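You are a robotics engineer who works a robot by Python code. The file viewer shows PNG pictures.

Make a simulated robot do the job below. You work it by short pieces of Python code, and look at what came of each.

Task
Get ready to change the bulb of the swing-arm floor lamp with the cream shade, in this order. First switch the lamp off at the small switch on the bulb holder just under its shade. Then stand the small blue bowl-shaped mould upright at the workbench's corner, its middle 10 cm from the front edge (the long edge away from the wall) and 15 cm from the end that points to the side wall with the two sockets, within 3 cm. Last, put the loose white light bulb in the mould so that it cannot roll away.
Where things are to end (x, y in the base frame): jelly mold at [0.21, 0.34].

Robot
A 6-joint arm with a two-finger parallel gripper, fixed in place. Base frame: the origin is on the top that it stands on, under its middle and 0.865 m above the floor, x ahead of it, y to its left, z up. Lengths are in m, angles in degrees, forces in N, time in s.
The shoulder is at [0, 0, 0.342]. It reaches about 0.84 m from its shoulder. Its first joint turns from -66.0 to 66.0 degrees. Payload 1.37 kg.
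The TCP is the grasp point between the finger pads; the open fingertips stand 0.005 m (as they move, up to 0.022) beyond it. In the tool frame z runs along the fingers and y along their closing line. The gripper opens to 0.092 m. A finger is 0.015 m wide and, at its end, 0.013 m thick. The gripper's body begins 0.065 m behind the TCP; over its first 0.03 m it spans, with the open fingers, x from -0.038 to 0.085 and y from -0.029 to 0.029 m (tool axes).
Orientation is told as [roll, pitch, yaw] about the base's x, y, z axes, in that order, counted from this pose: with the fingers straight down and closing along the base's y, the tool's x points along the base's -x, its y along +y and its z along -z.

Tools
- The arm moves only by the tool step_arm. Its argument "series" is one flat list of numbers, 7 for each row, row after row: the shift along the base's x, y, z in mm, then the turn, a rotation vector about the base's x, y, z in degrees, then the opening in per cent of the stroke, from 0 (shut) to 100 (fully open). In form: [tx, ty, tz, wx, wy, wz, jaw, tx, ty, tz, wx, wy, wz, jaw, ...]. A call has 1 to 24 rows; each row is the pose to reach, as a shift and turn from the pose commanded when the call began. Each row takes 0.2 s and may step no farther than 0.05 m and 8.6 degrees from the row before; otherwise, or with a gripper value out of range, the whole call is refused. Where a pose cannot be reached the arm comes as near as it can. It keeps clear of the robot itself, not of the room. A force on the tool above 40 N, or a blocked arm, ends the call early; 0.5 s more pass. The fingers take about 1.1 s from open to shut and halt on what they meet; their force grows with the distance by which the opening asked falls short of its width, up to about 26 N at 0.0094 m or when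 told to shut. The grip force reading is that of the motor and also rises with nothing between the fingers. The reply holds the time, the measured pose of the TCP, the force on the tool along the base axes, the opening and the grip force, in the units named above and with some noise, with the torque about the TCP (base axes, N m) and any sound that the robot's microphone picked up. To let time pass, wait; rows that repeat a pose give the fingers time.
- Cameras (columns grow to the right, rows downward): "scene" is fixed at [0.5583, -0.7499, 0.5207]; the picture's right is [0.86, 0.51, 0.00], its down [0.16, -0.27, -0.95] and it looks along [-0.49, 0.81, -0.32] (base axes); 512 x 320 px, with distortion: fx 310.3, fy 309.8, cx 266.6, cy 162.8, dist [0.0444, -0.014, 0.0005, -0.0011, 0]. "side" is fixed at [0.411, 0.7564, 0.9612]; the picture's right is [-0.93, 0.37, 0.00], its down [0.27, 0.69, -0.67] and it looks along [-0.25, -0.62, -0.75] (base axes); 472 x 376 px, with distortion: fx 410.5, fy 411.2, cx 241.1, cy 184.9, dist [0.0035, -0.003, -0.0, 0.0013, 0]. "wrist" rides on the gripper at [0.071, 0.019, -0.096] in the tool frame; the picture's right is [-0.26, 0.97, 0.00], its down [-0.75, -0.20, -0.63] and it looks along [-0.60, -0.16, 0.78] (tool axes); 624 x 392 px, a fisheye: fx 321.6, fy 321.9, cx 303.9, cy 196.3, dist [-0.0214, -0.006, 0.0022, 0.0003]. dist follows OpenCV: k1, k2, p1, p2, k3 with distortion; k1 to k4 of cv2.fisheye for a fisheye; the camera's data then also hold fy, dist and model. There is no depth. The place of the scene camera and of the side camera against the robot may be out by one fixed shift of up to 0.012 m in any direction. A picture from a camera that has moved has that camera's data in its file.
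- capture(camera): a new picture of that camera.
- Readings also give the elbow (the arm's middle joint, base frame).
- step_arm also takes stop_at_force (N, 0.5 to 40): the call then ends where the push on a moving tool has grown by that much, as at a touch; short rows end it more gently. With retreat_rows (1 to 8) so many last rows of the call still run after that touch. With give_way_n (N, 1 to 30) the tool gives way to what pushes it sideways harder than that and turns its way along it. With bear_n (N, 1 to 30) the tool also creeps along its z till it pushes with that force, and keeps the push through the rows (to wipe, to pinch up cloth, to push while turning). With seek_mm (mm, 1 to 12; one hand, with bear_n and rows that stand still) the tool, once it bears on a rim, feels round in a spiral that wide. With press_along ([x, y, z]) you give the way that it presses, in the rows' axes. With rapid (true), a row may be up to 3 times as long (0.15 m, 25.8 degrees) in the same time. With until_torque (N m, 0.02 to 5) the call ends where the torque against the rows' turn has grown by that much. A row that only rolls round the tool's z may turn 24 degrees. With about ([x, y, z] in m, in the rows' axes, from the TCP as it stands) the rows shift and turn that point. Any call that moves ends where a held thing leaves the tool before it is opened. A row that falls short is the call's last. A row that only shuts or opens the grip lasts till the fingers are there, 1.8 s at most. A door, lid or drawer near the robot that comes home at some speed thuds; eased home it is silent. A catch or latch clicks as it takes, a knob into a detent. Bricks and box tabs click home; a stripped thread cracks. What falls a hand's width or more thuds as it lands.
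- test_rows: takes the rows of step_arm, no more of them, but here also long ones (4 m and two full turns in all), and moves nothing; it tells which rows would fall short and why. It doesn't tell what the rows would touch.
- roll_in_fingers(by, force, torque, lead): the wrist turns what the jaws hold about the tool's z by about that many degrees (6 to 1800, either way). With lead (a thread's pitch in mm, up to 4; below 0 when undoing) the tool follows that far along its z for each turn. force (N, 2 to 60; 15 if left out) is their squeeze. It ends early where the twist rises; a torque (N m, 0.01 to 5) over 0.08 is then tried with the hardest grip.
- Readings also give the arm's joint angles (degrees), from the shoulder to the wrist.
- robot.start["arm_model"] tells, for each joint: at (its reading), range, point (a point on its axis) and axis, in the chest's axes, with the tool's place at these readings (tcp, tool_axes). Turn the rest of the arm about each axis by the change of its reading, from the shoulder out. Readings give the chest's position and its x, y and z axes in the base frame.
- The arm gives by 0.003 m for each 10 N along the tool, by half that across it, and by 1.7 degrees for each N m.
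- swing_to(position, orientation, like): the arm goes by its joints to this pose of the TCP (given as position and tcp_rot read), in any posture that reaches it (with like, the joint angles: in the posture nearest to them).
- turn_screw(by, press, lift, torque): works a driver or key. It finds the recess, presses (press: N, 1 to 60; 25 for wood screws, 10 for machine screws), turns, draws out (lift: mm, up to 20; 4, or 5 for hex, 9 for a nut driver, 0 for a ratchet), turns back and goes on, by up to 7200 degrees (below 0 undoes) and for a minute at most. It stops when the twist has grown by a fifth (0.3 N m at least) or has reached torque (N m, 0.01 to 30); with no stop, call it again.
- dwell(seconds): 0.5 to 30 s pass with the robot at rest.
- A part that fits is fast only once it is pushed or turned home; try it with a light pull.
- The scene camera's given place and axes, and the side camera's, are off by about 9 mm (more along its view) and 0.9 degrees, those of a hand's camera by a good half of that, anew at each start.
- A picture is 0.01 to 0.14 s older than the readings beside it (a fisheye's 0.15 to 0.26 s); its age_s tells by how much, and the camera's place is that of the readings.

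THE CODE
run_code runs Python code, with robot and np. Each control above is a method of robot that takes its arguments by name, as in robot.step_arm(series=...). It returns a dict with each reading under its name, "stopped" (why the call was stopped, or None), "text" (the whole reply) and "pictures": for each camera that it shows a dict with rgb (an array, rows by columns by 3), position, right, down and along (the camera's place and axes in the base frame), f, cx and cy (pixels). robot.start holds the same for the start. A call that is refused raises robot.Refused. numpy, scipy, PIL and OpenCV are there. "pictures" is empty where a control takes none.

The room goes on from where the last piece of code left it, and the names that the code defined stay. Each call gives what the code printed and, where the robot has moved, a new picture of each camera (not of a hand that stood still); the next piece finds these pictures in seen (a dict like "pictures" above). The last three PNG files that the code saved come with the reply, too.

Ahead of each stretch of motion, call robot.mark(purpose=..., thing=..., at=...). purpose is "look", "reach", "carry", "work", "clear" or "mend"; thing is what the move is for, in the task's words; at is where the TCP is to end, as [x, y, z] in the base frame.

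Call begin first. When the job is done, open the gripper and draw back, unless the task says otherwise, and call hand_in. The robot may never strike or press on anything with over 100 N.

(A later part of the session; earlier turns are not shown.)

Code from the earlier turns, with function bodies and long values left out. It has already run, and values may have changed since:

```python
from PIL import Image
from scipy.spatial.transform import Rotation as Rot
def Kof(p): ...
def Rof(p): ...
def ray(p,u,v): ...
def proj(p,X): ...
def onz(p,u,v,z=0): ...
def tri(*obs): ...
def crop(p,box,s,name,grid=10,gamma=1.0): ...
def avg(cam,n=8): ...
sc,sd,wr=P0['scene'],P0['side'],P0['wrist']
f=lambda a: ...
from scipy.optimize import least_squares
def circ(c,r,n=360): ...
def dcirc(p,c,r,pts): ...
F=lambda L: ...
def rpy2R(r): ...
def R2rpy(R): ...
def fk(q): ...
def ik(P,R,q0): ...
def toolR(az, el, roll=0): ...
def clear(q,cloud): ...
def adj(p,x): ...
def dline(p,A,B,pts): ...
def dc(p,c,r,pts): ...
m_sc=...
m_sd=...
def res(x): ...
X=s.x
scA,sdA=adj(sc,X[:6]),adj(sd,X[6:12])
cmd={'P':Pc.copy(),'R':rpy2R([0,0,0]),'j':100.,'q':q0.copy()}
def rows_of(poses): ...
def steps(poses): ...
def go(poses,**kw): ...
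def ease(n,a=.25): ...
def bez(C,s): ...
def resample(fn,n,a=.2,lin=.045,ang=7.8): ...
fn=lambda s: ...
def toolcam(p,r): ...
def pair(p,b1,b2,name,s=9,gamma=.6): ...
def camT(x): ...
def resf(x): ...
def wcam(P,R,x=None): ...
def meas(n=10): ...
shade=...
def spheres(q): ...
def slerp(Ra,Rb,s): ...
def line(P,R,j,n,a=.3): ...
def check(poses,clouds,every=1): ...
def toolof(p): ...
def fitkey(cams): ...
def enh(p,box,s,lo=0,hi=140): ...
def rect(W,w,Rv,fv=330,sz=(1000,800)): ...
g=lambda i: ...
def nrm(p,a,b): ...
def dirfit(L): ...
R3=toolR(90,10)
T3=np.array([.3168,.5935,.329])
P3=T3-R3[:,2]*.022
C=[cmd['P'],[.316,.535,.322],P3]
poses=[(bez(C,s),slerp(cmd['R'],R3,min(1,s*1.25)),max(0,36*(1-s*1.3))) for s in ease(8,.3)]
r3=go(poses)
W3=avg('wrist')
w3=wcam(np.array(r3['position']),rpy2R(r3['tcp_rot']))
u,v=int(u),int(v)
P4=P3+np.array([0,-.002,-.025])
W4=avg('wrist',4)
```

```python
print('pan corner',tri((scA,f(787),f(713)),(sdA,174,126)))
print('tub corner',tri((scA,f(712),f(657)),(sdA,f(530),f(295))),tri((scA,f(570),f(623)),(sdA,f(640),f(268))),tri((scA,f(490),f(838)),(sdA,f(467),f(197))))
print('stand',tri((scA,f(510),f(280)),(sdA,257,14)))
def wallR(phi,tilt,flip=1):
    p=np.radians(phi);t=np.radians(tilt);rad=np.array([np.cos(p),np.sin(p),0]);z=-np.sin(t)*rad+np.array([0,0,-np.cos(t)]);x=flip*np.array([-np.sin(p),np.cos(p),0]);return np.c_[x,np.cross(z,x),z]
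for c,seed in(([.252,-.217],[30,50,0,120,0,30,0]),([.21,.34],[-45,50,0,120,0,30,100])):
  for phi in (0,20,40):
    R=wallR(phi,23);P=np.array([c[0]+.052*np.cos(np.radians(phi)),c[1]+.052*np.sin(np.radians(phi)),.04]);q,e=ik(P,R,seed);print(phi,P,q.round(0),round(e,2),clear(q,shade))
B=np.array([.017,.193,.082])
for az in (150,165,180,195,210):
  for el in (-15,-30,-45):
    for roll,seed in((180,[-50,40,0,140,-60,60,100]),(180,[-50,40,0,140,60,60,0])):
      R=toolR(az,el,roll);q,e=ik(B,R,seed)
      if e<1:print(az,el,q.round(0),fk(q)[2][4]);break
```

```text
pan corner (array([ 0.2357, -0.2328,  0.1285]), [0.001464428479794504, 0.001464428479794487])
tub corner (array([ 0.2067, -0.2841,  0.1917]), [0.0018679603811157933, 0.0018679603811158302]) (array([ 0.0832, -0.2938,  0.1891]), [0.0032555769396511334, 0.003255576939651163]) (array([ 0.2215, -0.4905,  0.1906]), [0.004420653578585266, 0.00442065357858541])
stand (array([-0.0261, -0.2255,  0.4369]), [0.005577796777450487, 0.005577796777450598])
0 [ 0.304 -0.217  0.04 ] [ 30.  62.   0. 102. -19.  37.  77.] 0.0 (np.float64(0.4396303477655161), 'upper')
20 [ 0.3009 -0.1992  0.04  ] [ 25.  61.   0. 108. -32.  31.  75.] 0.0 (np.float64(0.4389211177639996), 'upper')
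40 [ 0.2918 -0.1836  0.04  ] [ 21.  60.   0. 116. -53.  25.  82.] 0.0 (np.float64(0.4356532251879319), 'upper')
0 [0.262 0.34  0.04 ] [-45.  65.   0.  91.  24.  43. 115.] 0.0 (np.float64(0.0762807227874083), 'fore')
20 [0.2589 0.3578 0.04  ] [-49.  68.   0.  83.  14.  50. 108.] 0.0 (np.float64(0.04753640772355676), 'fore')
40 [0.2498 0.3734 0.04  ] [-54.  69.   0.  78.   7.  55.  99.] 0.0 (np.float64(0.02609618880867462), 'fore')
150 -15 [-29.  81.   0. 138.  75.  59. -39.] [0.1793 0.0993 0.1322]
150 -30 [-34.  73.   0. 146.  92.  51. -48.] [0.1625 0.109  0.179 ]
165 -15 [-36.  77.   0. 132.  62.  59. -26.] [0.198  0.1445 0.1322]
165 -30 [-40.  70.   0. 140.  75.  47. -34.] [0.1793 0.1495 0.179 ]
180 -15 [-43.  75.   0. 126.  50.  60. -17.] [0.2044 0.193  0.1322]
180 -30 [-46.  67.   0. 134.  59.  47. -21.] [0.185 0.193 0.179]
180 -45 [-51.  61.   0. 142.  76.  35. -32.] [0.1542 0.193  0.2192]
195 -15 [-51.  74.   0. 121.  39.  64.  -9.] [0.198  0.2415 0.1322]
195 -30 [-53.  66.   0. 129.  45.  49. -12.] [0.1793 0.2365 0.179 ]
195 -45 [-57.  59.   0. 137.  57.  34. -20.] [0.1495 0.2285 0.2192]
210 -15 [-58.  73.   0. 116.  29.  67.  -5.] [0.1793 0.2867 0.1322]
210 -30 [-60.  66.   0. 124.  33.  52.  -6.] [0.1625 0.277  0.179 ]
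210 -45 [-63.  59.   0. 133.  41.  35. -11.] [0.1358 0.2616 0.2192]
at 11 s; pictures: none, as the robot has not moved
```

```python
def seg(a,b,n=30): return np.linspace(a,b,n)
pc=[onz(sdA,174,126,.1285),onz(sdA,f(448),f(240),.1285),onz(sdA,218,115,.1285)];print(pc)
print('pot',[onz(sdA,u,v,.08) for u,v in[(154,110),(158,120),(168,127.5)]])
print('flowers',tri((sdA,f(262),f(300)),(adj(wr,X[12:18]),f(130),f(598))))
stack=np.vstack([seg(pc[0],pc[1]),seg(pc[0],[.03,-.24,.13]),seg([.215,-.275,.195],[.23,-.5,.195]),seg([.215,-.275,.195],[.075,-.285,.195]),circ([.165,-.37,.08],.125,60),seg([-.026,-.2255,.15],[-.026,-.2255,.45])])
lamp=np.vstack([seg([.317,.61,.25],[.317,.61,.38]),seg([.317,.63,.25],[.5,.63,.27]),seg([.317,.63,.22],[.4,.63,.13]),seg([.5,.63,.17],[.4,.63,.13]),seg([.51,.63,0],[.51,.63,.38])])
R5=toolR(80,4);P5=np.array([.318,.45,.262])
C=[cmd['P'],cmd['P']+[0,-.06,0],P5]
posesA=[(bez(C,s),slerp(cmd['R'],R5,s*s),max(0,(s-.3)/.7)*20) for s in ease(8,.3)]
check(posesA,[shade,lamp])
q5,_=ik(P5,R5,cmd['q'])
MC=np.array([.252,-.217]);PHI=12
rad=lambda phi:np.array([np.cos(np.radians(phi)),np.sin(np.radians(phi)),0])
R6=wallR(PHI,23,-1);G=np.r_[MC,.042]+.053*rad(PHI);P6=G-R6[:,2]*.07
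q6,e=ik(P6,R6,[27,55,0,100,-20,40,-103]);print(P6,q6,e)
Cq=[q5,q5+[22,-2,0,4,6,22,-22],q6+[-14,-9,0,6,-2,-25,22],q6]
fn=lambda s:fk(bez(Cq,s))[:2]
ss=resample(fn,24,.15);posesB=[(*fn(s),20+20*s) for s in ss]
keep=dict(cmd);cmd.update(P=P5,R=R5,q=q5)
for s in ss:
    q=bez(Cq,s);print(fk(q)[0],q.round(0),[(round(float(a),3),b) for a,b in (clear(q,c) for c in (shade,lamp,stack))])
print(steps(posesB));cmd.update(keep)
```

```text
[array([ 0.2371, -0.2318,  0.1285]), array([ 0.2527, -0.5043,  0.1285]), array([ 0.0915, -0.2336,  0.1285])]
pot [array([ 0.2685, -0.3951,  0.08  ]), array([ 0.2686, -0.3381,  0.08  ]), array([ 0.2473, -0.2891,  0.08  ])]
flowers (array([ 0.4915, -0.8948, -0.1656]), [0.0005406784034004944, 0.0005406784034004757])
0 [0.3168 0.5657 0.3001] [-50.  60.   0.  91. -41. -77.  19.] 0.0 [(0.038, 'fore'), (0.03, 'f')]
1 [0.3168 0.551  0.2992] [-49.  59.   0.  94. -41. -79.  18.] 0.0 [(0.048, 'box'), (0.042, 'f')]
2 [0.3169 0.5304 0.2961] [-47.  57.   0.  98. -42. -81.  16.] 0.0 [(0.045, 'box'), (0.061, 'f')]
3 [0.3171 0.5097 0.2906] [-46.  56.   0. 103. -41. -83.  14.] 0.0 [(0.046, 'box'), (0.08, 'f')]
4 [0.3173 0.4889 0.2828] [-45.  56.   0. 108. -41. -85.  11.] 0.0 [(0.053, 'box'), (0.099, 'f')]
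5 [0.3177 0.4684 0.2728] [-43.  55.   0. 112. -39. -86.   8.] 0.0 [(0.066, 'box'), (0.118, 'f')]
6 [0.3179 0.454  0.2645] [-43.  55.   0. 115. -38. -87.   6.] 0.0 [(0.078, 'box'), (0.131, 'f')]
7 [0.318 0.45  0.262] [-42.  55.   0. 116. -38. -87.   5.] 0.0 [(0.081, 'box'), (0.134, 'f')]
(np.float64(0.0228), np.float64(3.04))
[ 0.3306 -0.2003  0.1064] [  24.5239   53.2921    0.      103.432   -19.6175   43.8249 -109.8525] 3.2919760777914063e-13
[0.3222 0.4471 0.2605] [-42.  55.   0. 116. -37. -86.   5.] [(0.083, 'box'), (0.137, 'f'), (0.172, 'upper')]
[0.3353 0.4375 0.2555] [-40.  55.   0. 116. -37. -85.   3.] [(0.09, 'box'), (0.144, 'f'), (0.172, 'upper')]
[0.3589 0.4192 0.246 ] [-38.  55.   0. 117. -36. -81.   0.] [(0.103, 'box'), (0.163, 'f'), (0.172, 'upper')]
[0.3862 0.3951 0.2341] [-34.  54.   0. 117. -35. -77.  -4.] [(0.122, 'box'), (0.192, 'f'), (0.172, 'upper')]
[0.4116 0.369  0.2219] [-31.  54.   0. 117. -34. -72.  -9.] [(0.143, 'box'), (0.226, 'f'), (0.172, 'upper')]
[0.4348 0.3408 0.2097] [-28.  53.   0. 117. -33. -67. -14.] [(0.166, 'box'), (0.263, 'f'), (0.172, 'upper')]
[0.4555 0.3106 0.1977] [-25.  53.   0. 117. -33. -61. -19.] [(0.191, 'box'), (0.291, 'f'), (0.172, 'upper')]
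[0.4734 0.2784 0.186 ] [-22.  52.   0. 116. -32. -55. -24.] [(0.217, 'box'), (0.323, 'f'), (0.172, 'upper')]
[0.4883 0.2442 0.1746] [-19.  52.   0. 116. -31. -49. -29.] [(0.244, 'box'), (0.358, 'f'), (0.172, 'upper')]
[0.4999 0.2083 0.1637] [-16.  51.   0. 115. -30. -43. -34.] [(0.273, 'box'), (0.397, 'f'), (0.172, 'upper')]
[0.5079 0.1709 0.1535] [-13.  51.   0. 115. -29. -37. -40.] [(0.296, 'fore'), (0.437, 'f'), (0.172, 'upper')]
[0.512  0.1324 0.144 ] [ -9.  50.   0. 114. -28. -30. -46.] [(0.316, 'fore'), (0.478, 'f'), (0.172, 'upper')]
[0.512  0.0933 0.1355] [ -6.  50.   0. 114. -27. -24. -51.] [(0.336, 'fore'), (0.515, 'box'), (0.172, 'upper')]
[0.5078 0.054  0.1281] [ -3.  50.   0. 113. -26. -17. -57.] [(0.357, 'fore'), (0.543, 'elbow'), (0.172, 'upper')]
[0.4993 0.0151 0.1218] [ -0.  50.   0. 112. -25. -10. -63.] [(0.378, 'fore'), (0.563, 'elbow'), (0.172, 'upper')]
[ 0.4865 -0.0227  0.1169] [  3.  49.   0. 111. -25.  -3. -70.] [(0.398, 'elbow'), (0.582, 'elbow'), (0.172, 'upper')]
[ 0.4696 -0.0588  0.1133] [  6.  49.   0. 110. -24.   5. -76.] [(0.409, 'upper'), (0.596, 'upper'), (0.172, 'upper')]
[ 0.4489 -0.0925  0.1111] [ 10.  49.   0. 109. -23.  12. -83.] [(0.417, 'upper'), (0.606, 'upper'), (0.172, 'upper')]
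[ 0.4251 -0.1233  0.11  ] [ 13.  50.   0. 108. -22.  20. -89.] [(0.424, 'upper'), (0.614, 'upper'), (0.171, 'upper')]
[ 0.3986 -0.1507  0.1098] [ 16.  50.   0. 107. -21.  27. -96.] [(0.43, 'upper'), (0.621, 'upper'), (0.144, 'f')]
[ 0.3705 -0.1742  0.1097] [  20.   51.    0.  105.  -20.   35. -102.] [(0.434, 'upper'), (0.627, 'upper'), (0.11, 'f')]
[ 0.3471 -0.1905  0.1086] [  23.   52.    0.  104.  -20.   40. -107.] [(0.437, 'upper'), (0.63, 'upper'), (0.082, 'f')]
[ 0.3345 -0.1981  0.1071] [  24.   53.    0.  104.  -20.   43. -109.] [(0.438, 'upper'), (0.631, 'upper'), (0.068, 'f')]
[ 0.3306 -0.2003  0.1064] [  25.   53.    0.  103.  -20.   44. -110.] [(0.438, 'upper'), (0.631, 'upper'), (0.064, 'f')]
(np.float64(0.0403), np.float64(7.74))
at 11 s; pictures: none, as the robot has not moved
```

```python
L=lambda P:[float(v) for v in P]
robot.mark(purpose='clear',thing='small switch on the bulb holder',at=L(P5))
r5=go(posesA);W5=r5['pictures'].get('wrist') or robot.capture(camera='wrist')['pictures']['wrist']
t=robot.test_rows(series=rows_of(posesB))['text'];print(t)
if not r5['stopped'] and 'every row is in reach' in t:
    robot.mark(purpose='reach',thing='small blue bowl-shaped mould',at=L(P6))
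    r6=go(posesB);W6=avg('wrist');w6=wcam(np.array(r6['position']),rpy2R(r6['tcp_rot']))
    crop(W5,(0,0,624,392),1,'b.png',grid=0,gamma=.6)
    crop(W6,(0,0,624,392),3,'a.png',grid=50,gamma=.8)
```

```text
time: 12.4
position: [0.3186, 0.4508, 0.2632]
tcp_rot: [179.5, -85.9, -99.4]
ft_force: [-0.2, 0.3, -0.1]
wrist_torque: [-0.08, 0.01, 0.03]
finger_gap: 0.0168
finger_force: 0.0
joint angles: [-42.5, 55.1, 0.0, 115.8, -37.6, -86.8, 5.6]
elbow: [0.2289, 0.209, 0.5218]
joints allow a turn about the tool's z of: [160.0, -170.0]
chest position: [0.0, 0.0001, 0.3418]
chest axes: [[1.0, 0.0, 0.0], [0.0, 1.0, 0.0], [0.0, 0.0, 1.0]]
cmd [0.318 0.45  0.262] [-180.  -86. -100.]
every row is in reach
time: 17.8
position: [0.3304, -0.1997, 0.1092]
tcp_rot: [22.8, -0.1, 101.9]
ft_force: [0.4, -0.2, -0.1]
wrist_torque: [0.0, 0.02, 0.0]
finger_gap: 0.0351
finger_force: 0.0
joint angles: [24.7, 53.1, 0.0, 103.6, -19.3, 43.7, -110.3]
elbow: [0.2785, -0.128, 0.5333]
joints allow a turn about the tool's z of: [280.0, -60.0]
chest position: [0.0, 0.0001, 0.3418]
chest axes: [[1.0, 0.0, 0.0], [0.0, 1.0, 0.0], [0.0, 0.0, 1.0]]
cmd [ 0.3306 -0.2003  0.1064] [ 23.   0. 102.]
at 18 s; pictures: scene, wrist, side, b.png, a.png
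```

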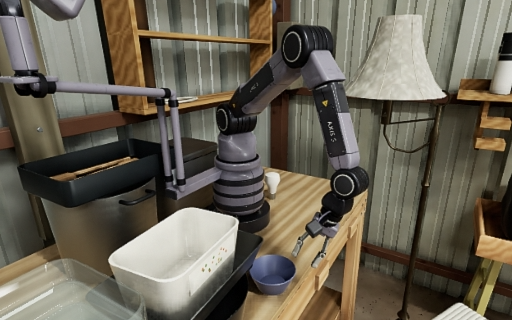

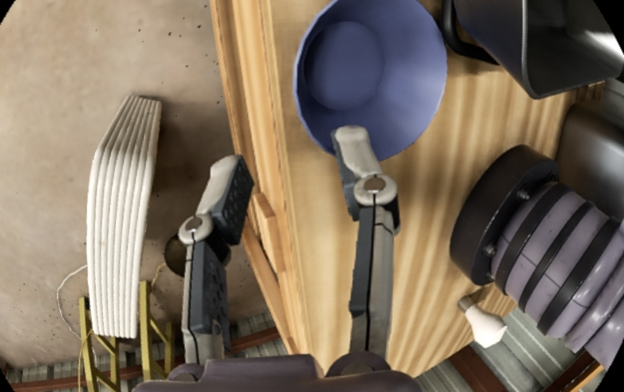

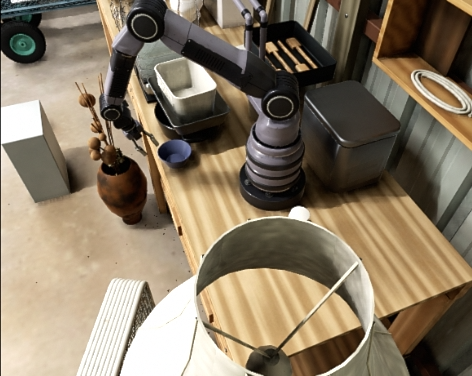

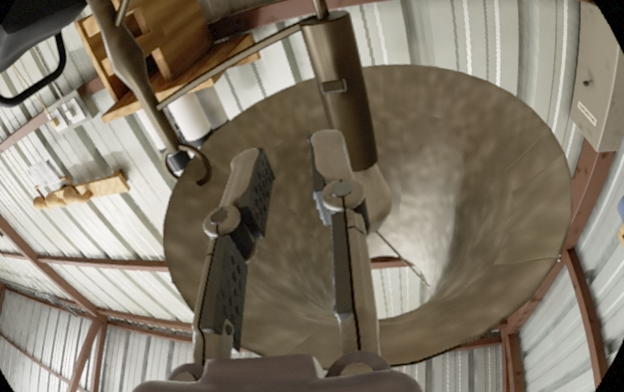

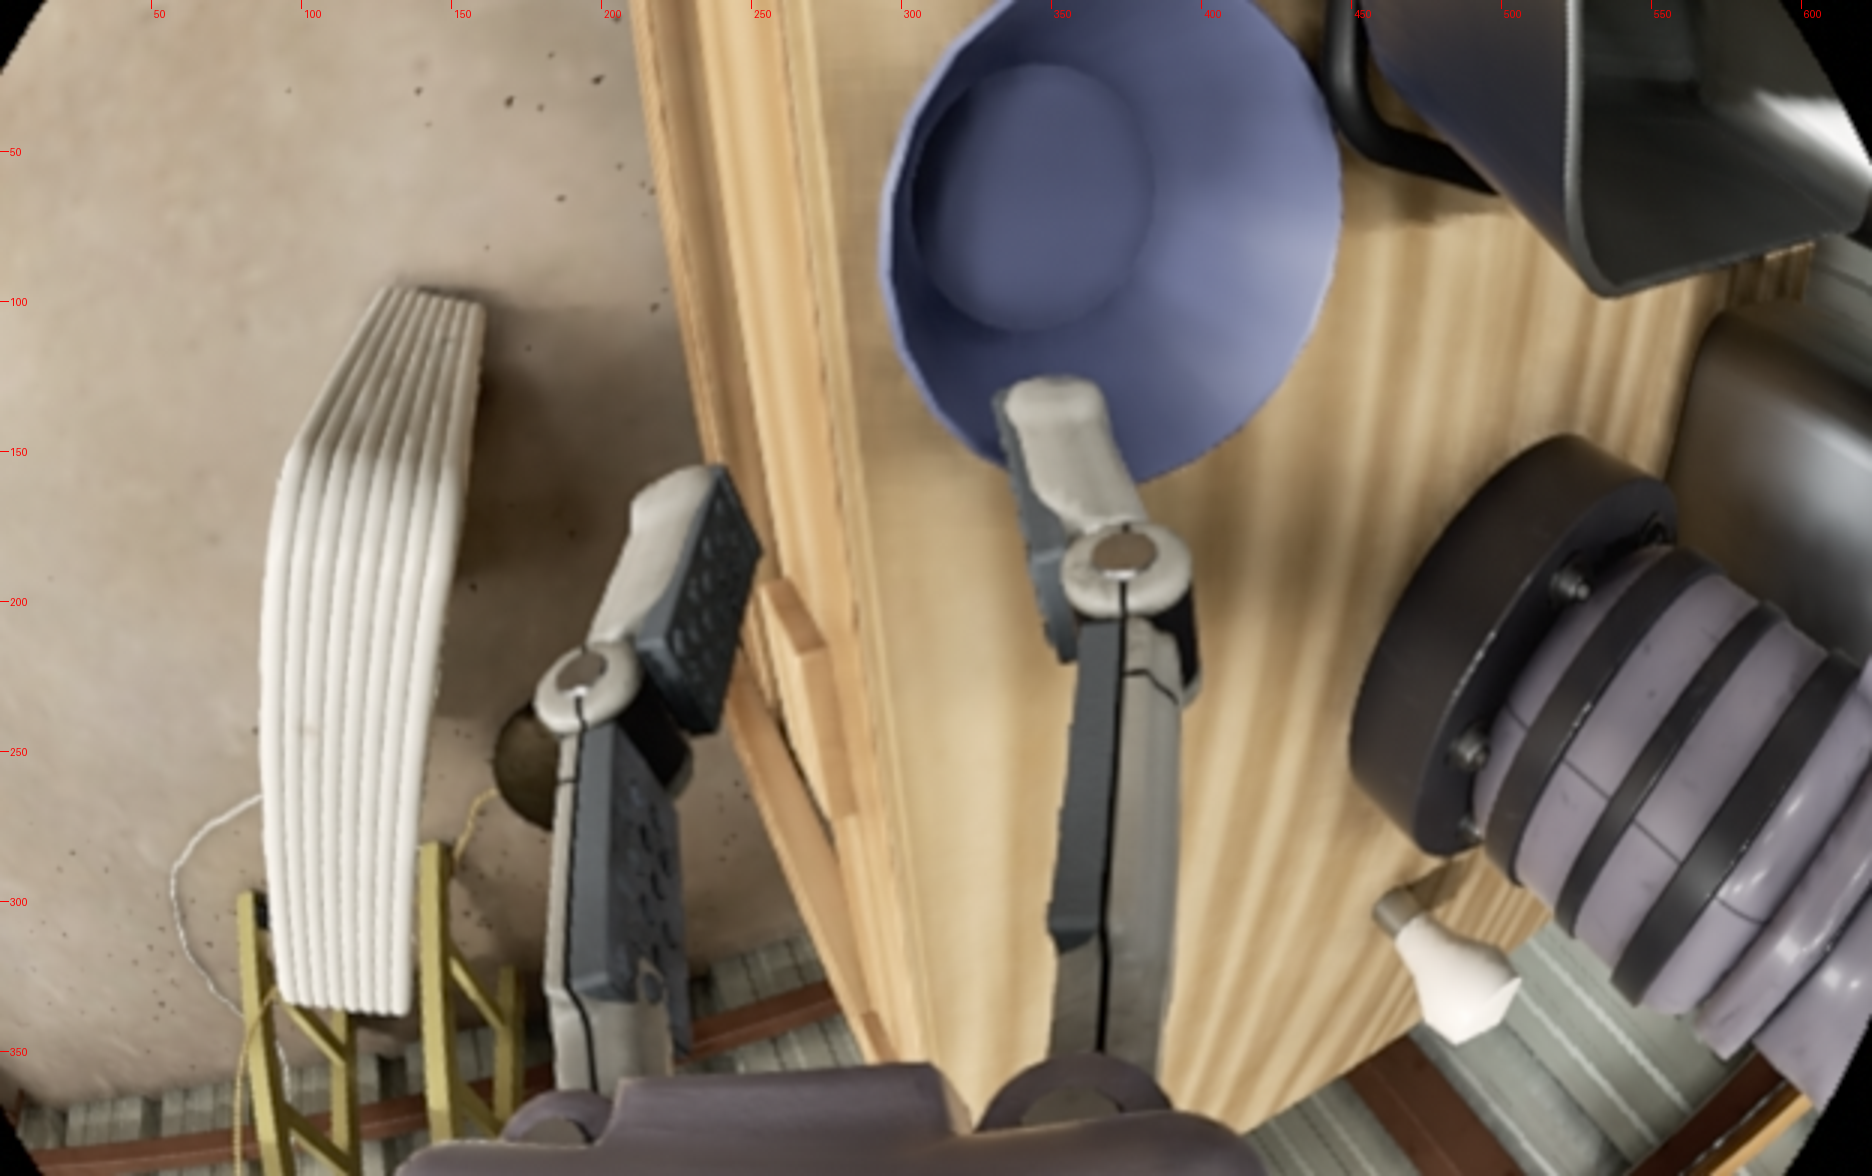

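```python
rim6=F([(1000,0),(945,55),(903,122),(882,200),(879,275),(890,350),(915,402),(950,445),(995,473),(1145,482),(1220,445),(1285,380),(1325,290),(1342,195),(1332,115),(1300,50),(1252,0)])
flo6=F([(1040,63),(985,78),(935,130),(912,200),(925,270),(965,315),(1025,332),(1090,308),(1138,250),(1153,185),(1140,122),(1095,76)])
s=least_squares(lambda x:np.r_[dc(w6,x[:3],x[3],rim6),dc(scA,x[:3],x[3],m_sc),dc(sdA,x[:3],x[3],m_sd),dc(w6,[x[0],x[1],x[5]],x[4],flo6),(x[5]-.003)/.001],[.252,-.217,.043,.055,.033,.003],x_scale=.01);print(s.x,s.fun.round(1));MX=s.x
s=least_squares(lambda x:np.r_[dc(w6,x[:3],x[3],rim6),dc(w6,[x[0],x[1],.003],x[4],flo6)],[.252,-.217,.043,.055,.033],x_scale=.01);print(s.x,s.fun.round(1))
print('edge',[onz(w6,f(u),f(v)) for u,v in[(770,0),(830,430),(915,1050),(808,0),(862,430),(940,1050)]])
print('pan',tri((w6,f(1600),f(295)),(scA,f(787),f(713)),(sdA,174,126)))
crop(W6,(440,280,525,360),12,'a.png')
S6=avg('scene');D6=avg('side')
a=crop(S6,(255,165,295,205),20,'b.png');b=crop(D6,(280,195,320,235),20,'b.png',gamma=2)
im=Image.new('RGB',(1600,800));im.paste(a,(0,0));im.paste(b,(800,0));im.save('b.png')
```

```text
[ 0.2469 -0.2153  0.0442  0.0563  0.0326  0.0027] [-0.8 -1.4 -0.7 -1.1 -0.9  0.9  1.1  1.5  0.4 -0.5  0.1  0.7 -0.5  0.5
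  1.3  0.9  0.3 -2.2 -2.6 -2.  -1.7 -1.2 -0.5  0.6  2.1  2.4  1.8  1.5
  0.1  0.6  0.4  0.1 -0.2 -1.1 -2.  -0.8 -0.   0.3  0.7  0.7  0.3 -0.9
 -0.4  0.2  0.2 -0.  -0.9 -1.  -0.4  1.   1.1 -0.3]
[ 0.2471 -0.2154  0.0451  0.0562  0.0325] [-0.5 -1.1 -0.3 -0.7 -0.6  1.1  1.3  1.4  0.3 -1.  -0.5  0.1 -1.1 -0.
  0.8  0.4 -0.1  0.7  0.2 -0.9 -0.5  0.1  0.1 -0.  -0.9 -0.9 -0.3  1.
  1.1]
edge [array([ 0.3048, -0.2674,  0.    ]), array([ 0.3028, -0.1682,  0.    ]), array([0.3043, 0.1154, 0.    ]), array([ 0.2969, -0.2665,  0.    ]), array([ 0.295 , -0.1663,  0.    ]), array([0.2932, 0.1243, 0.    ])]
pan (array([ 0.235 , -0.2309,  0.1319]), [0.004964859220765723, 0.003533329929191112, 0.003199686176181099])
at 18 s; pictures: a.png, b.png
```

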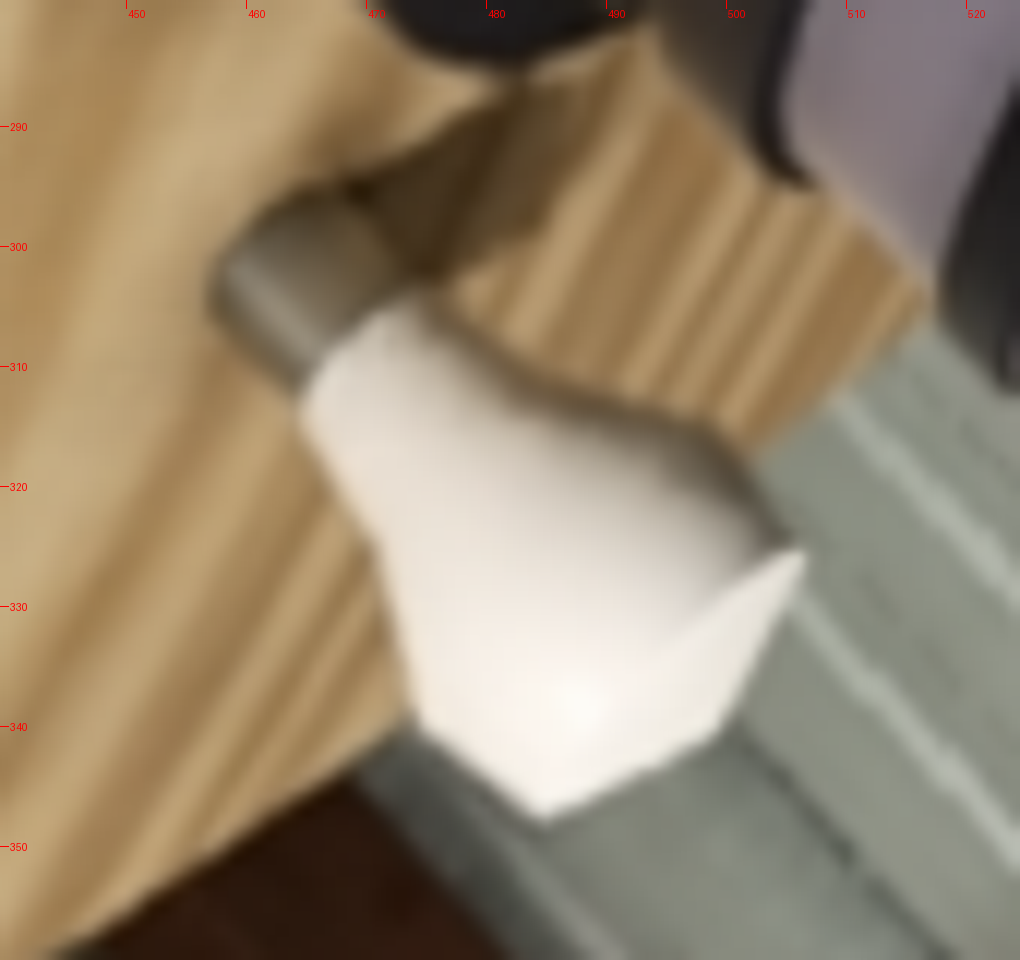

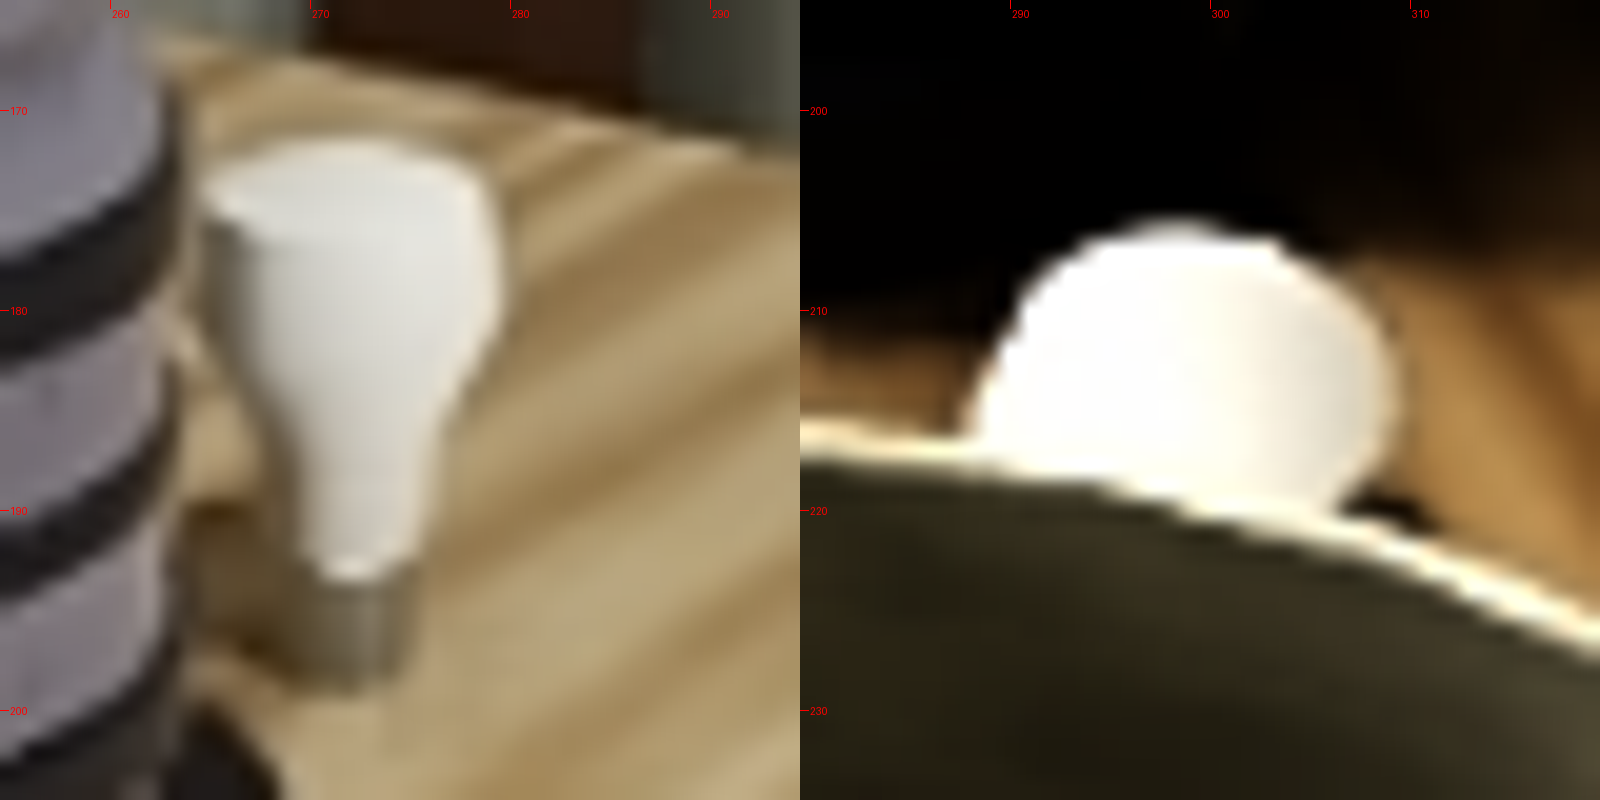

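```python
MC=np.array([.247,-.2153]);R7=wallR(PHI,27.3,-1);P7=np.r_[MC,.0412]+.0543*rad(PHI)
C=[cmd['P'],P7-R7[:,2]*.035,P7]
poses=[(bez(C,s),slerp(cmd['R'],R7,min(1,s*1.5)),40-14*s) for s in ease(7,.3)]
check(poses,[stack],3)
robot.mark(purpose='reach',thing='small blue bowl-shaped mould',at=L(P7))
r7=go(poses+[(P7,R7,0)])
W7=avg('wrist',4);crop(W7,(0,0,624,392),2,'a.png',grid=50,gamma=.8)
crop(avg('scene',4),(230,200,350,310),8,'b.png')
```

```text
0 [ 0.3292 -0.2003  0.1033] [  25.   54.    0.  103.  -20.   44. -110.] 0.0 [(0.064, 'f')]
3 [ 0.3125 -0.2018  0.0665] [  25.   59.    0.  103.  -24.   42. -106.] 0.0 [(0.059, 'f')]
6 [ 0.3001 -0.204   0.0412] [  26.   63.    0.  104.  -26.   39. -103.] 0.0 [(0.064, 'f')]
(np.float64(0.0144), np.float64(1.28))
time: 20.2
position: [0.2995, -0.2025, 0.0415]
tcp_rot: [27.1, 0.1, 101.9]
ft_force: [0.5, -0.6, 0.4]
wrist_torque: [0.0, -0.01, -0.02]
finger_gap: 0.0052
finger_force: 24.6
joint angles: [25.5, 62.4, 0.0, 104.0, -26.4, 38.9, -103.1]
elbow: [0.2996, -0.1416, 0.4817]
joints allow a turn about the tool's z of: [270.0, -70.0]
chest position: [0.0, 0.0001, 0.3418]
chest axes: [[1.0, 0.0, 0.0], [0.0, 1.0, 0.0], [0.0, 0.0, 1.0]]
cmd [ 0.3001 -0.204   0.0412] [ 27.3   0.  102. ]
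at 20 s; pictures: scene, wrist, side, a.png, b.png
```

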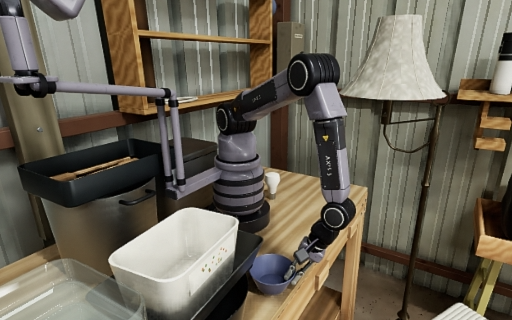

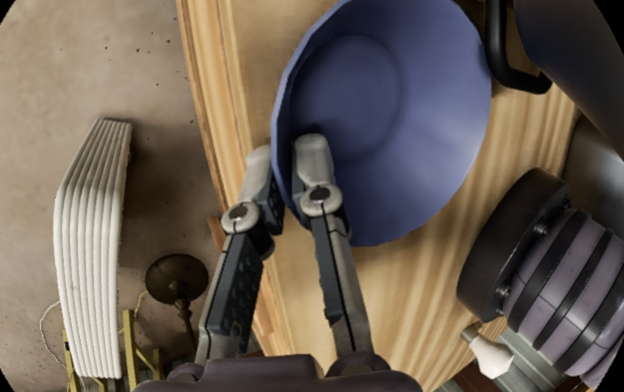

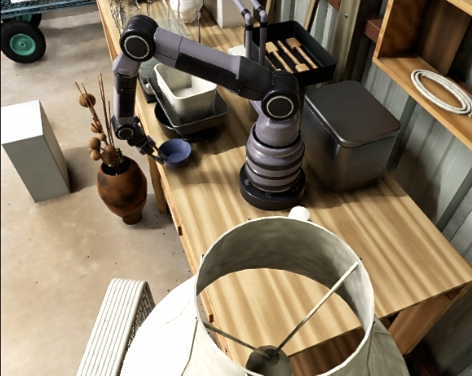

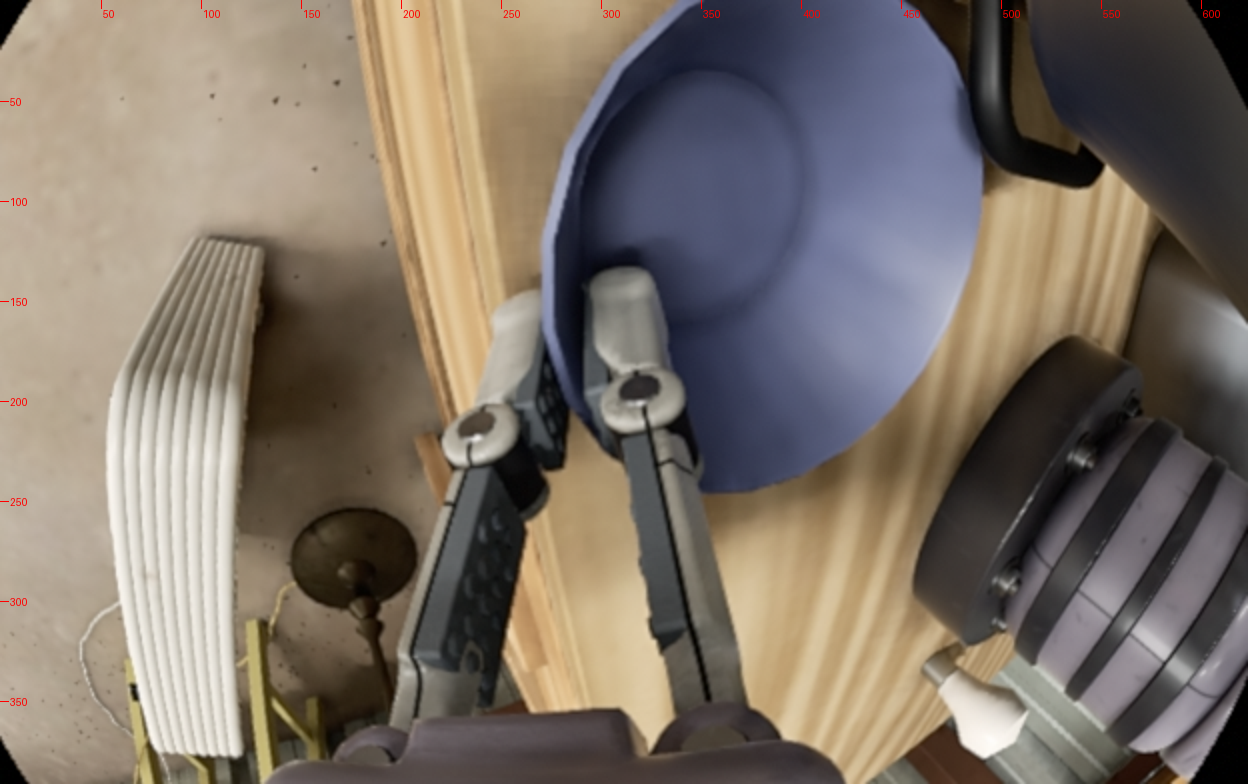

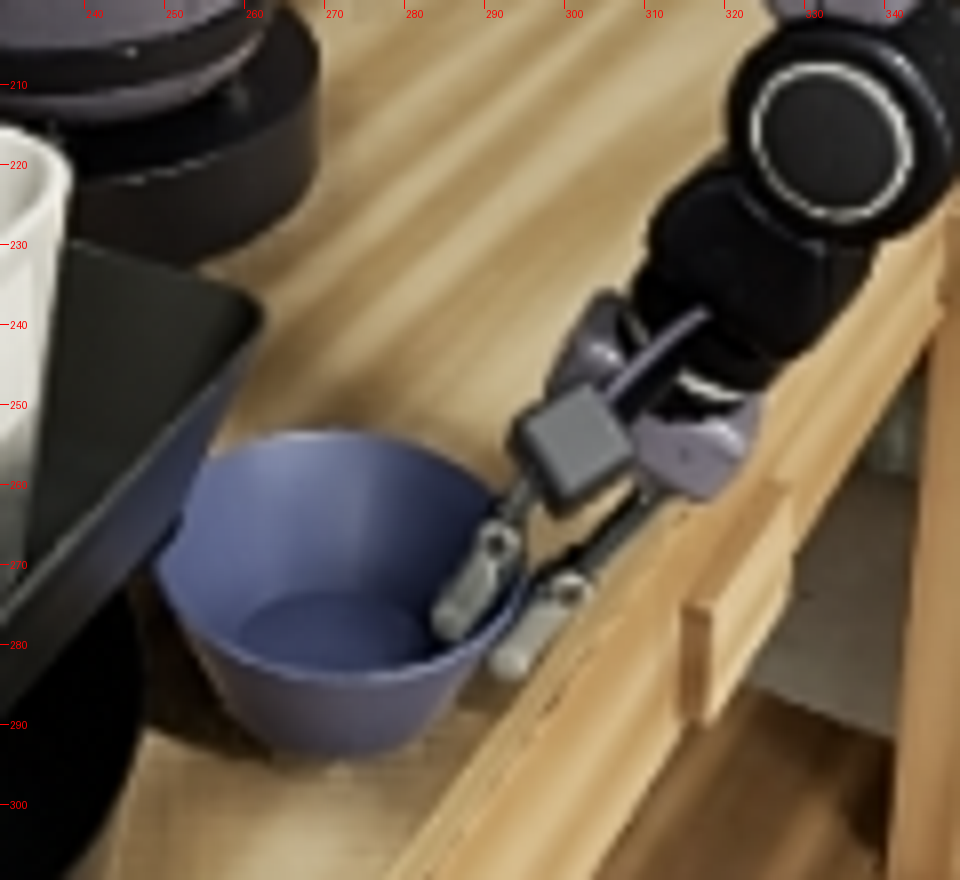

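```python
w7=wcam(np.array(r7['position']),rpy2R(r7['tcp_rot']));h=lambda a:(a+.5)/2-.5
print('handle',tri((w6,f(1362),f(135)),(w7,h(1008),h(152)),(sdA,183.5,139.5)))
rim7=[(h(a),h(b)) for a,b in[(698,0),(615,68),(565,150),(541,250),(545,330),(572,412),(745,492),(830,467),(905,400),(960,295),(983,170),(965,85),(912,0)]]
s=least_squares(lambda x:dc(w7,x[:3],.0563,rim7),[.247,-.215,.0445],x_scale=.01);print(s.x,s.fun.round(1))
off=np.r_[s.x[:2],0]-np.r_[r7['position'][:2],0]
Rz=Rot.from_euler('z',-PHI,degrees=True).as_matrix();R8=Rz@R7
P9=np.array([.208,.339,P7[2]])-Rz@off;P8=P9+[0,0,.005];print(P9)
C=[P7,P7+[.004,.02,.012],P7+[.004,.12,.016],P7+[-.01,.3,.055],P8+[0,-.05,.045],P8+[0,0,.035],P8]
fn=lambda s:(bez(C,s),slerp(R7,R8,s))
ss=resample(fn,20,.3);poses=[(*fn(s),0) for s in ss];check(poses,[stack,shade])
```

```text
handle (array([ 0.2098, -0.2374,  0.063 ]), [0.003118616911902485, 0.0006315883253647562, 0.0035040995887458955])
[ 0.2493 -0.2163  0.0472] [-4.6 -0.   2.6  2.4  0.5 -1.  -4.5  1.   2.2  0.7  1.5  0.1  0.9]
[0.2599 0.342  0.0412]
0 [ 0.3006 -0.2009  0.0427] [  25.   62.    0.  104.  -26.   39. -103.] 0.0 [(0.064, 'f'), (0.439, 'upper')]
1 [ 0.3013 -0.1932  0.0451] [  24.   62.    0.  105.  -25.   39. -103.] 0.0 [(0.066, 'f'), (0.439, 'upper')]
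2 [ 0.3018 -0.1773  0.0484] [  22.   61.    0.  106.  -24.   39. -101.] 0.0 [(0.073, 'f'), (0.437, 'upper')]
3 [ 0.3016 -0.152   0.0525] [ 19.  60.   0. 108. -21.  38. -99.] 0.0 [(0.084, 'cam'), (0.433, 'upper')]
4 [ 0.3006 -0.1185  0.0572] [ 15.  59.   0. 111. -18.  37. -97.] 0.0 [(0.09, 'cam'), (0.426, 'upper')]
5 [ 0.2987 -0.0804  0.0621] [ 10.  58.   0. 114. -14.  36. -95.] 0.0 [(0.107, 'cam'), (0.414, 'upper')]
6 [ 0.2962 -0.0414  0.0666] [  4.  57.   0. 115. -10.  35. -93.] 0.0 [(0.131, 'cam'), (0.397, 'upper')]
7 [ 0.2932 -0.0023  0.0707] [ -1.  56.   0. 116.  -5.  35. -91.] 0.0 [(0.161, 'cam'), (0.363, 'elbow')]
8 [0.2899 0.0367 0.0744] [ -7.  55.   0. 117.   0.  35. -90.] 0.0 [(0.172, 'upper'), (0.328, 'elbow')]
9 [0.2864 0.0758 0.0775] [-13.  55.   0. 116.   5.  36. -88.] 0.0 [(0.172, 'upper'), (0.294, 'elbow')]
10 [0.2826 0.1149 0.0799] [-18.  55.   0. 115.  10.  38. -86.] 0.0 [(0.172, 'upper'), (0.259, 'fore')]
11 [0.2787 0.1541 0.0817] [-24.  55.   0. 113.  13.  39. -84.] 0.0 [(0.172, 'upper'), (0.224, 'fore')]
12 [0.2746 0.1932 0.0825] [-29.  56.   0. 110.  17.  41. -81.] 0.0 [(0.172, 'upper'), (0.189, 'fore')]
13 [0.2704 0.2323 0.0821] [-34.  57.   0. 106.  19.  44. -77.] 0.0 [(0.172, 'upper'), (0.155, 'fore')]
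14 [0.2664 0.2704 0.0798] [-38.  58.   0. 101.  21.  46. -74.] 0.0 [(0.172, 'upper'), (0.123, 'fore')]
15 [0.263  0.3035 0.075 ] [-41.  60.   0.  96.  23.  48. -70.] 0.0 [(0.172, 'upper'), (0.097, 'fore')]
16 [0.2609 0.3274 0.0672] [-43.  62.   0.  92.  24.  49. -68.] 0.0 [(0.172, 'upper'), (0.081, 'fore')]
17 [0.2601 0.3392 0.0571] [-44.  64.   0.  90.  25.  49. -66.] 0.0 [(0.172, 'upper'), (0.076, 'fore')]
18 [0.26   0.3418 0.0497] [-44.  66.   0.  89.  25.  49. -66.] 0.0 [(0.172, 'upper'), (0.076, 'fore')]
19 [0.2599 0.342  0.0462] [-44.  66.   0.  89.  25.  49. -66.] 0.0 [(0.172, 'upper'), (0.077, 'fore')]
(np.float64(0.0394), np.float64(0.86))
at 20 s; pictures: none, as the robot has not moved
```

```python
from scipy.interpolate import PchipInterpolator
def spl(pts):
    pts=np.array(pts,float);d=np.r_[0,np.cumsum(np.linalg.norm(np.diff(pts,axis=0),axis=1))];return PchipInterpolator(d/d[-1],pts)
sp=spl([P7,P7+[.001,.002,.003],P7+[.007,.035,.0045],P7+[.007,.06,.008],P7+[.002,.16,.03],P8+[.008,-.12,.03],P8+[.001,-.015,.014],P8])
fn=lambda s:(sp(s),slerp(R7,R8,s))
ss=resample(fn,21,.33);poses=[(*fn(s),0) for s in ss];print(np.array([p[0]-P7 for p in poses[:7]]),steps(poses))
robot.mark(purpose='carry',thing='small blue bowl-shaped mould',at=L(P9))
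r8=go(poses)
W8=avg('wrist',4);crop(W8,(0,0,624,392),2,'a.png',grid=50,gamma=.8)
crop(avg('scene',4),(290,150,390,230),10,'b.png')
```

```text
[[0.0009 0.0018 0.0029]
 [0.0029 0.0083 0.0036]
 [0.0057 0.0213 0.004 ]
 [0.007  0.0422 0.0052]
 [0.0069 0.0706 0.01  ]
 [0.0057 0.1042 0.0189]
 [0.0033 0.141  0.0279]] (np.float64(0.0385), np.float64(0.83))
time: 24.7
position: [0.2592, 0.3438, 0.0469]
tcp_rot: [27.3, -0.1, 90.1]
ft_force: [-0.2, 0.6, -0.3]
wrist_torque: [-0.02, -0.04, 0.0]
finger_gap: 0.0052
finger_force: 23.9
joint angles: [-44.6, 65.9, 0.0, 88.5, 25.4, 48.7, -66.5]
elbow: [0.2408, 0.2402, 0.4621]
joints allow a turn about the tool's z of: [230.0, -100.0]
chest position: [0.0, 0.0001, 0.3418]
chest axes: [[1.0, 0.0, 0.0], [0.0, 1.0, 0.0], [0.0, 0.0, 1.0]]
cmd [0.2599 0.342  0.0462] [27.3  0.  90. ]
at 25 s; pictures: scene, wrist, side, a.png, b.png
```

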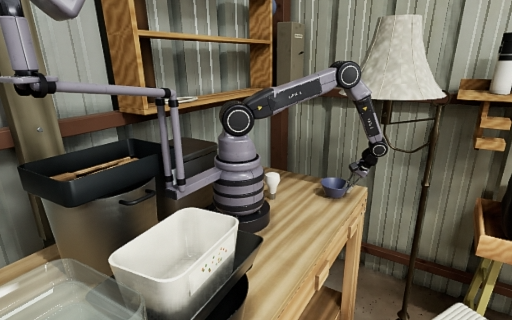

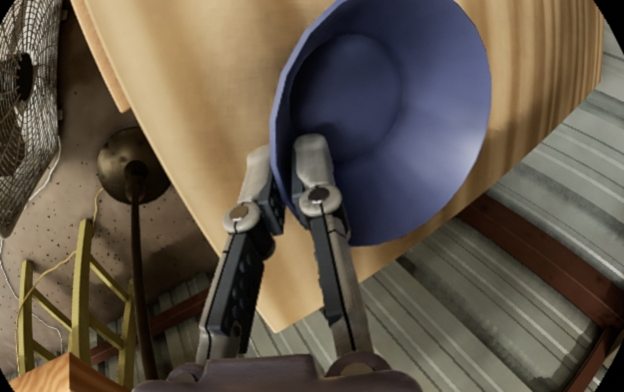

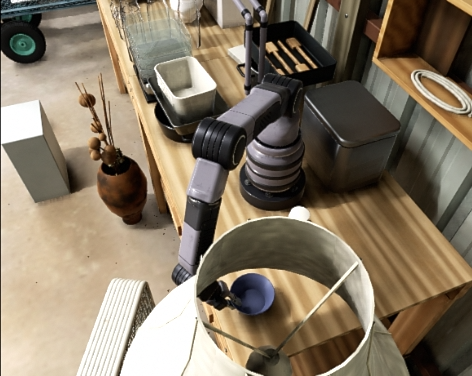

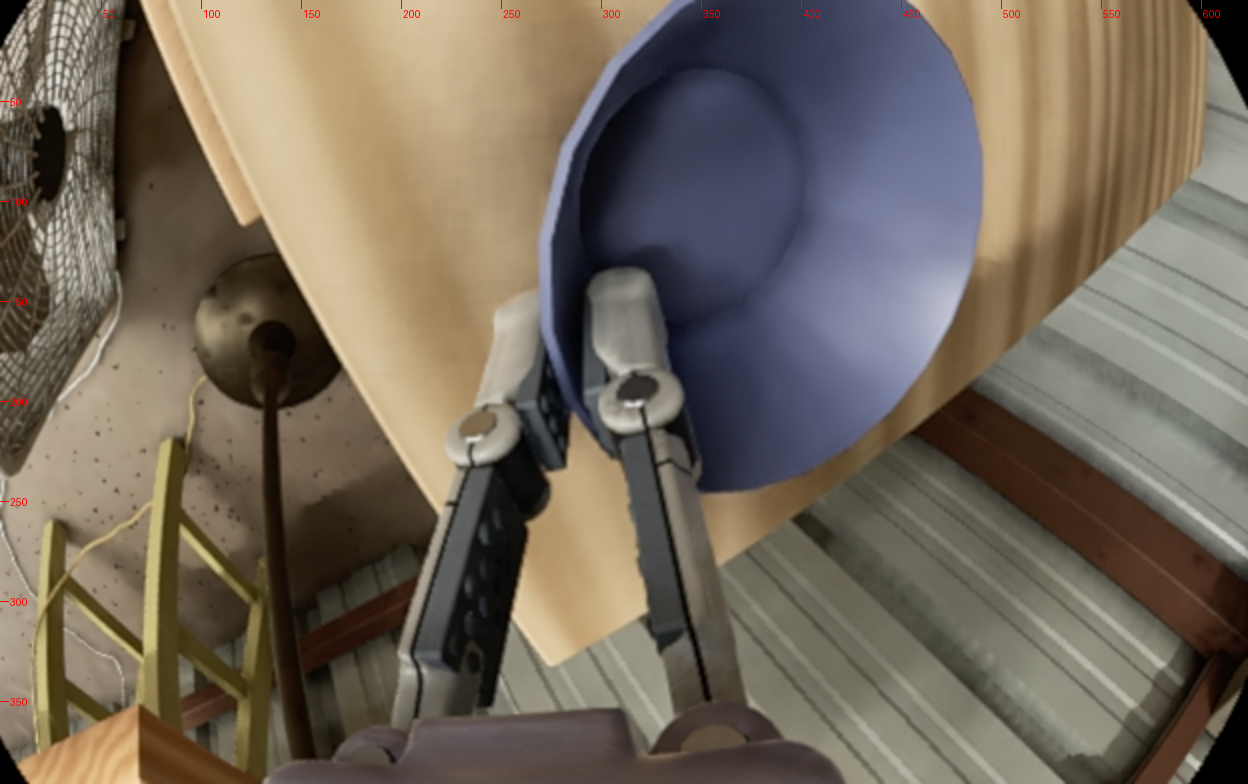

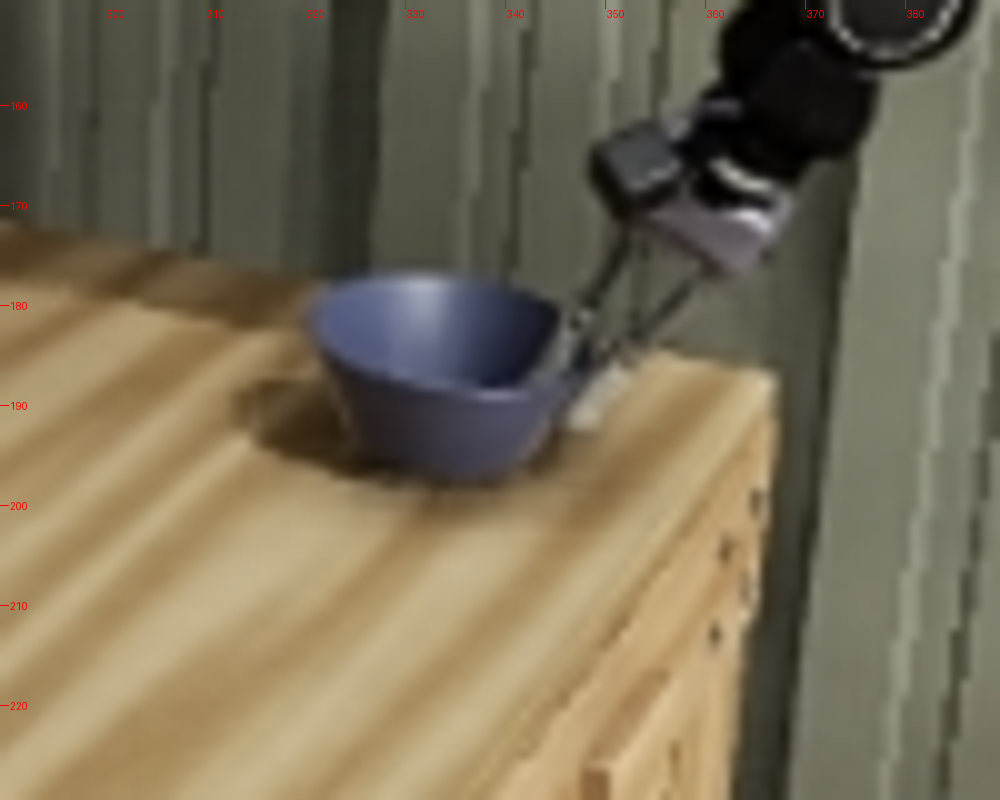

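```python
w8=wcam(np.array(r8['position']),rpy2R(r8['tcp_rot']))
print('corner',onz(w8,h(552),h(667)),'edges',onz(w8,h(340),h(365)),onz(w8,h(800),h(513)),onz(w8,h(1000),h(360)))
r9=go(line(P9-[0,0,.0005],R8,0,3),stop_at_force=3)
robot.mark(purpose='clear',thing='small blue bowl-shaped mould',at=L(cmd['P']))
r10=go([(cmd['P'],cmd['R'],22)])
W10=avg('wrist',4);w10=wcam(np.array(r10['position']),rpy2R(r10['tcp_rot']));crop(W10,(0,0,624,392),2,'a.png',grid=50,gamma=.8)
crop(W7,(445,310,525,390),12,'b.png')
```

```text
corner [0.2973 0.4874 0.    ] edges [0.2988 0.3411 0.    ] [0.1809 0.4892 0.    ] [0.0381 0.4914 0.    ]
time: 25.7
position: [0.2595, 0.3443, 0.0422]
tcp_rot: [27.3, -0.1, 90.2]
ft_force: [0.3, -0.3, -1.1]
wrist_torque: [0.01, -0.04, 0.02]
finger_gap: 0.0052
finger_force: 24.7
joint angles: [-44.6, 66.7, 0.0, 88.0, 25.5, 48.4, -66.7]
elbow: [0.2436, 0.2369, 0.4563]
joints allow a turn about the tool's z of: [240.0, -100.0]
chest position: [0.0, 0.0001, 0.3418]
chest axes: [[1.0, 0.0, 0.0], [0.0, 1.0, 0.0], [0.0, 0.0, 1.0]]
cmd [0.2599 0.342  0.0407] [27.3  0.  90. ]
time: 26.5
position: [0.2597, 0.3439, 0.0421]
tcp_rot: [27.4, -0.2, 89.9]
ft_force: [0.4, 0.3, -0.6]
mean force: [0.11, -0.25, -0.05]
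wrist_torque: [-0.01, -0.01, 0.0]
finger_gap: 0.0203
finger_force: 0.1
joint angles: [-44.5, 66.6, 0.0, 88.1, 25.6, 48.3, -66.6]
elbow: [0.2436, 0.2369, 0.4563]
joints allow a turn about the tool's z of: [240.0, -100.0]
chest position: [0.0, 0.0001, 0.3418]
chest axes: [[1.0, 0.0, 0.0], [0.0, 1.0, 0.0], [0.0, 0.0, 1.0]]
cmd [0.2599 0.342  0.0407] [27.3  0.  90. ]
at 27 s; pictures: scene, wrist, side, a.png, b.png
```

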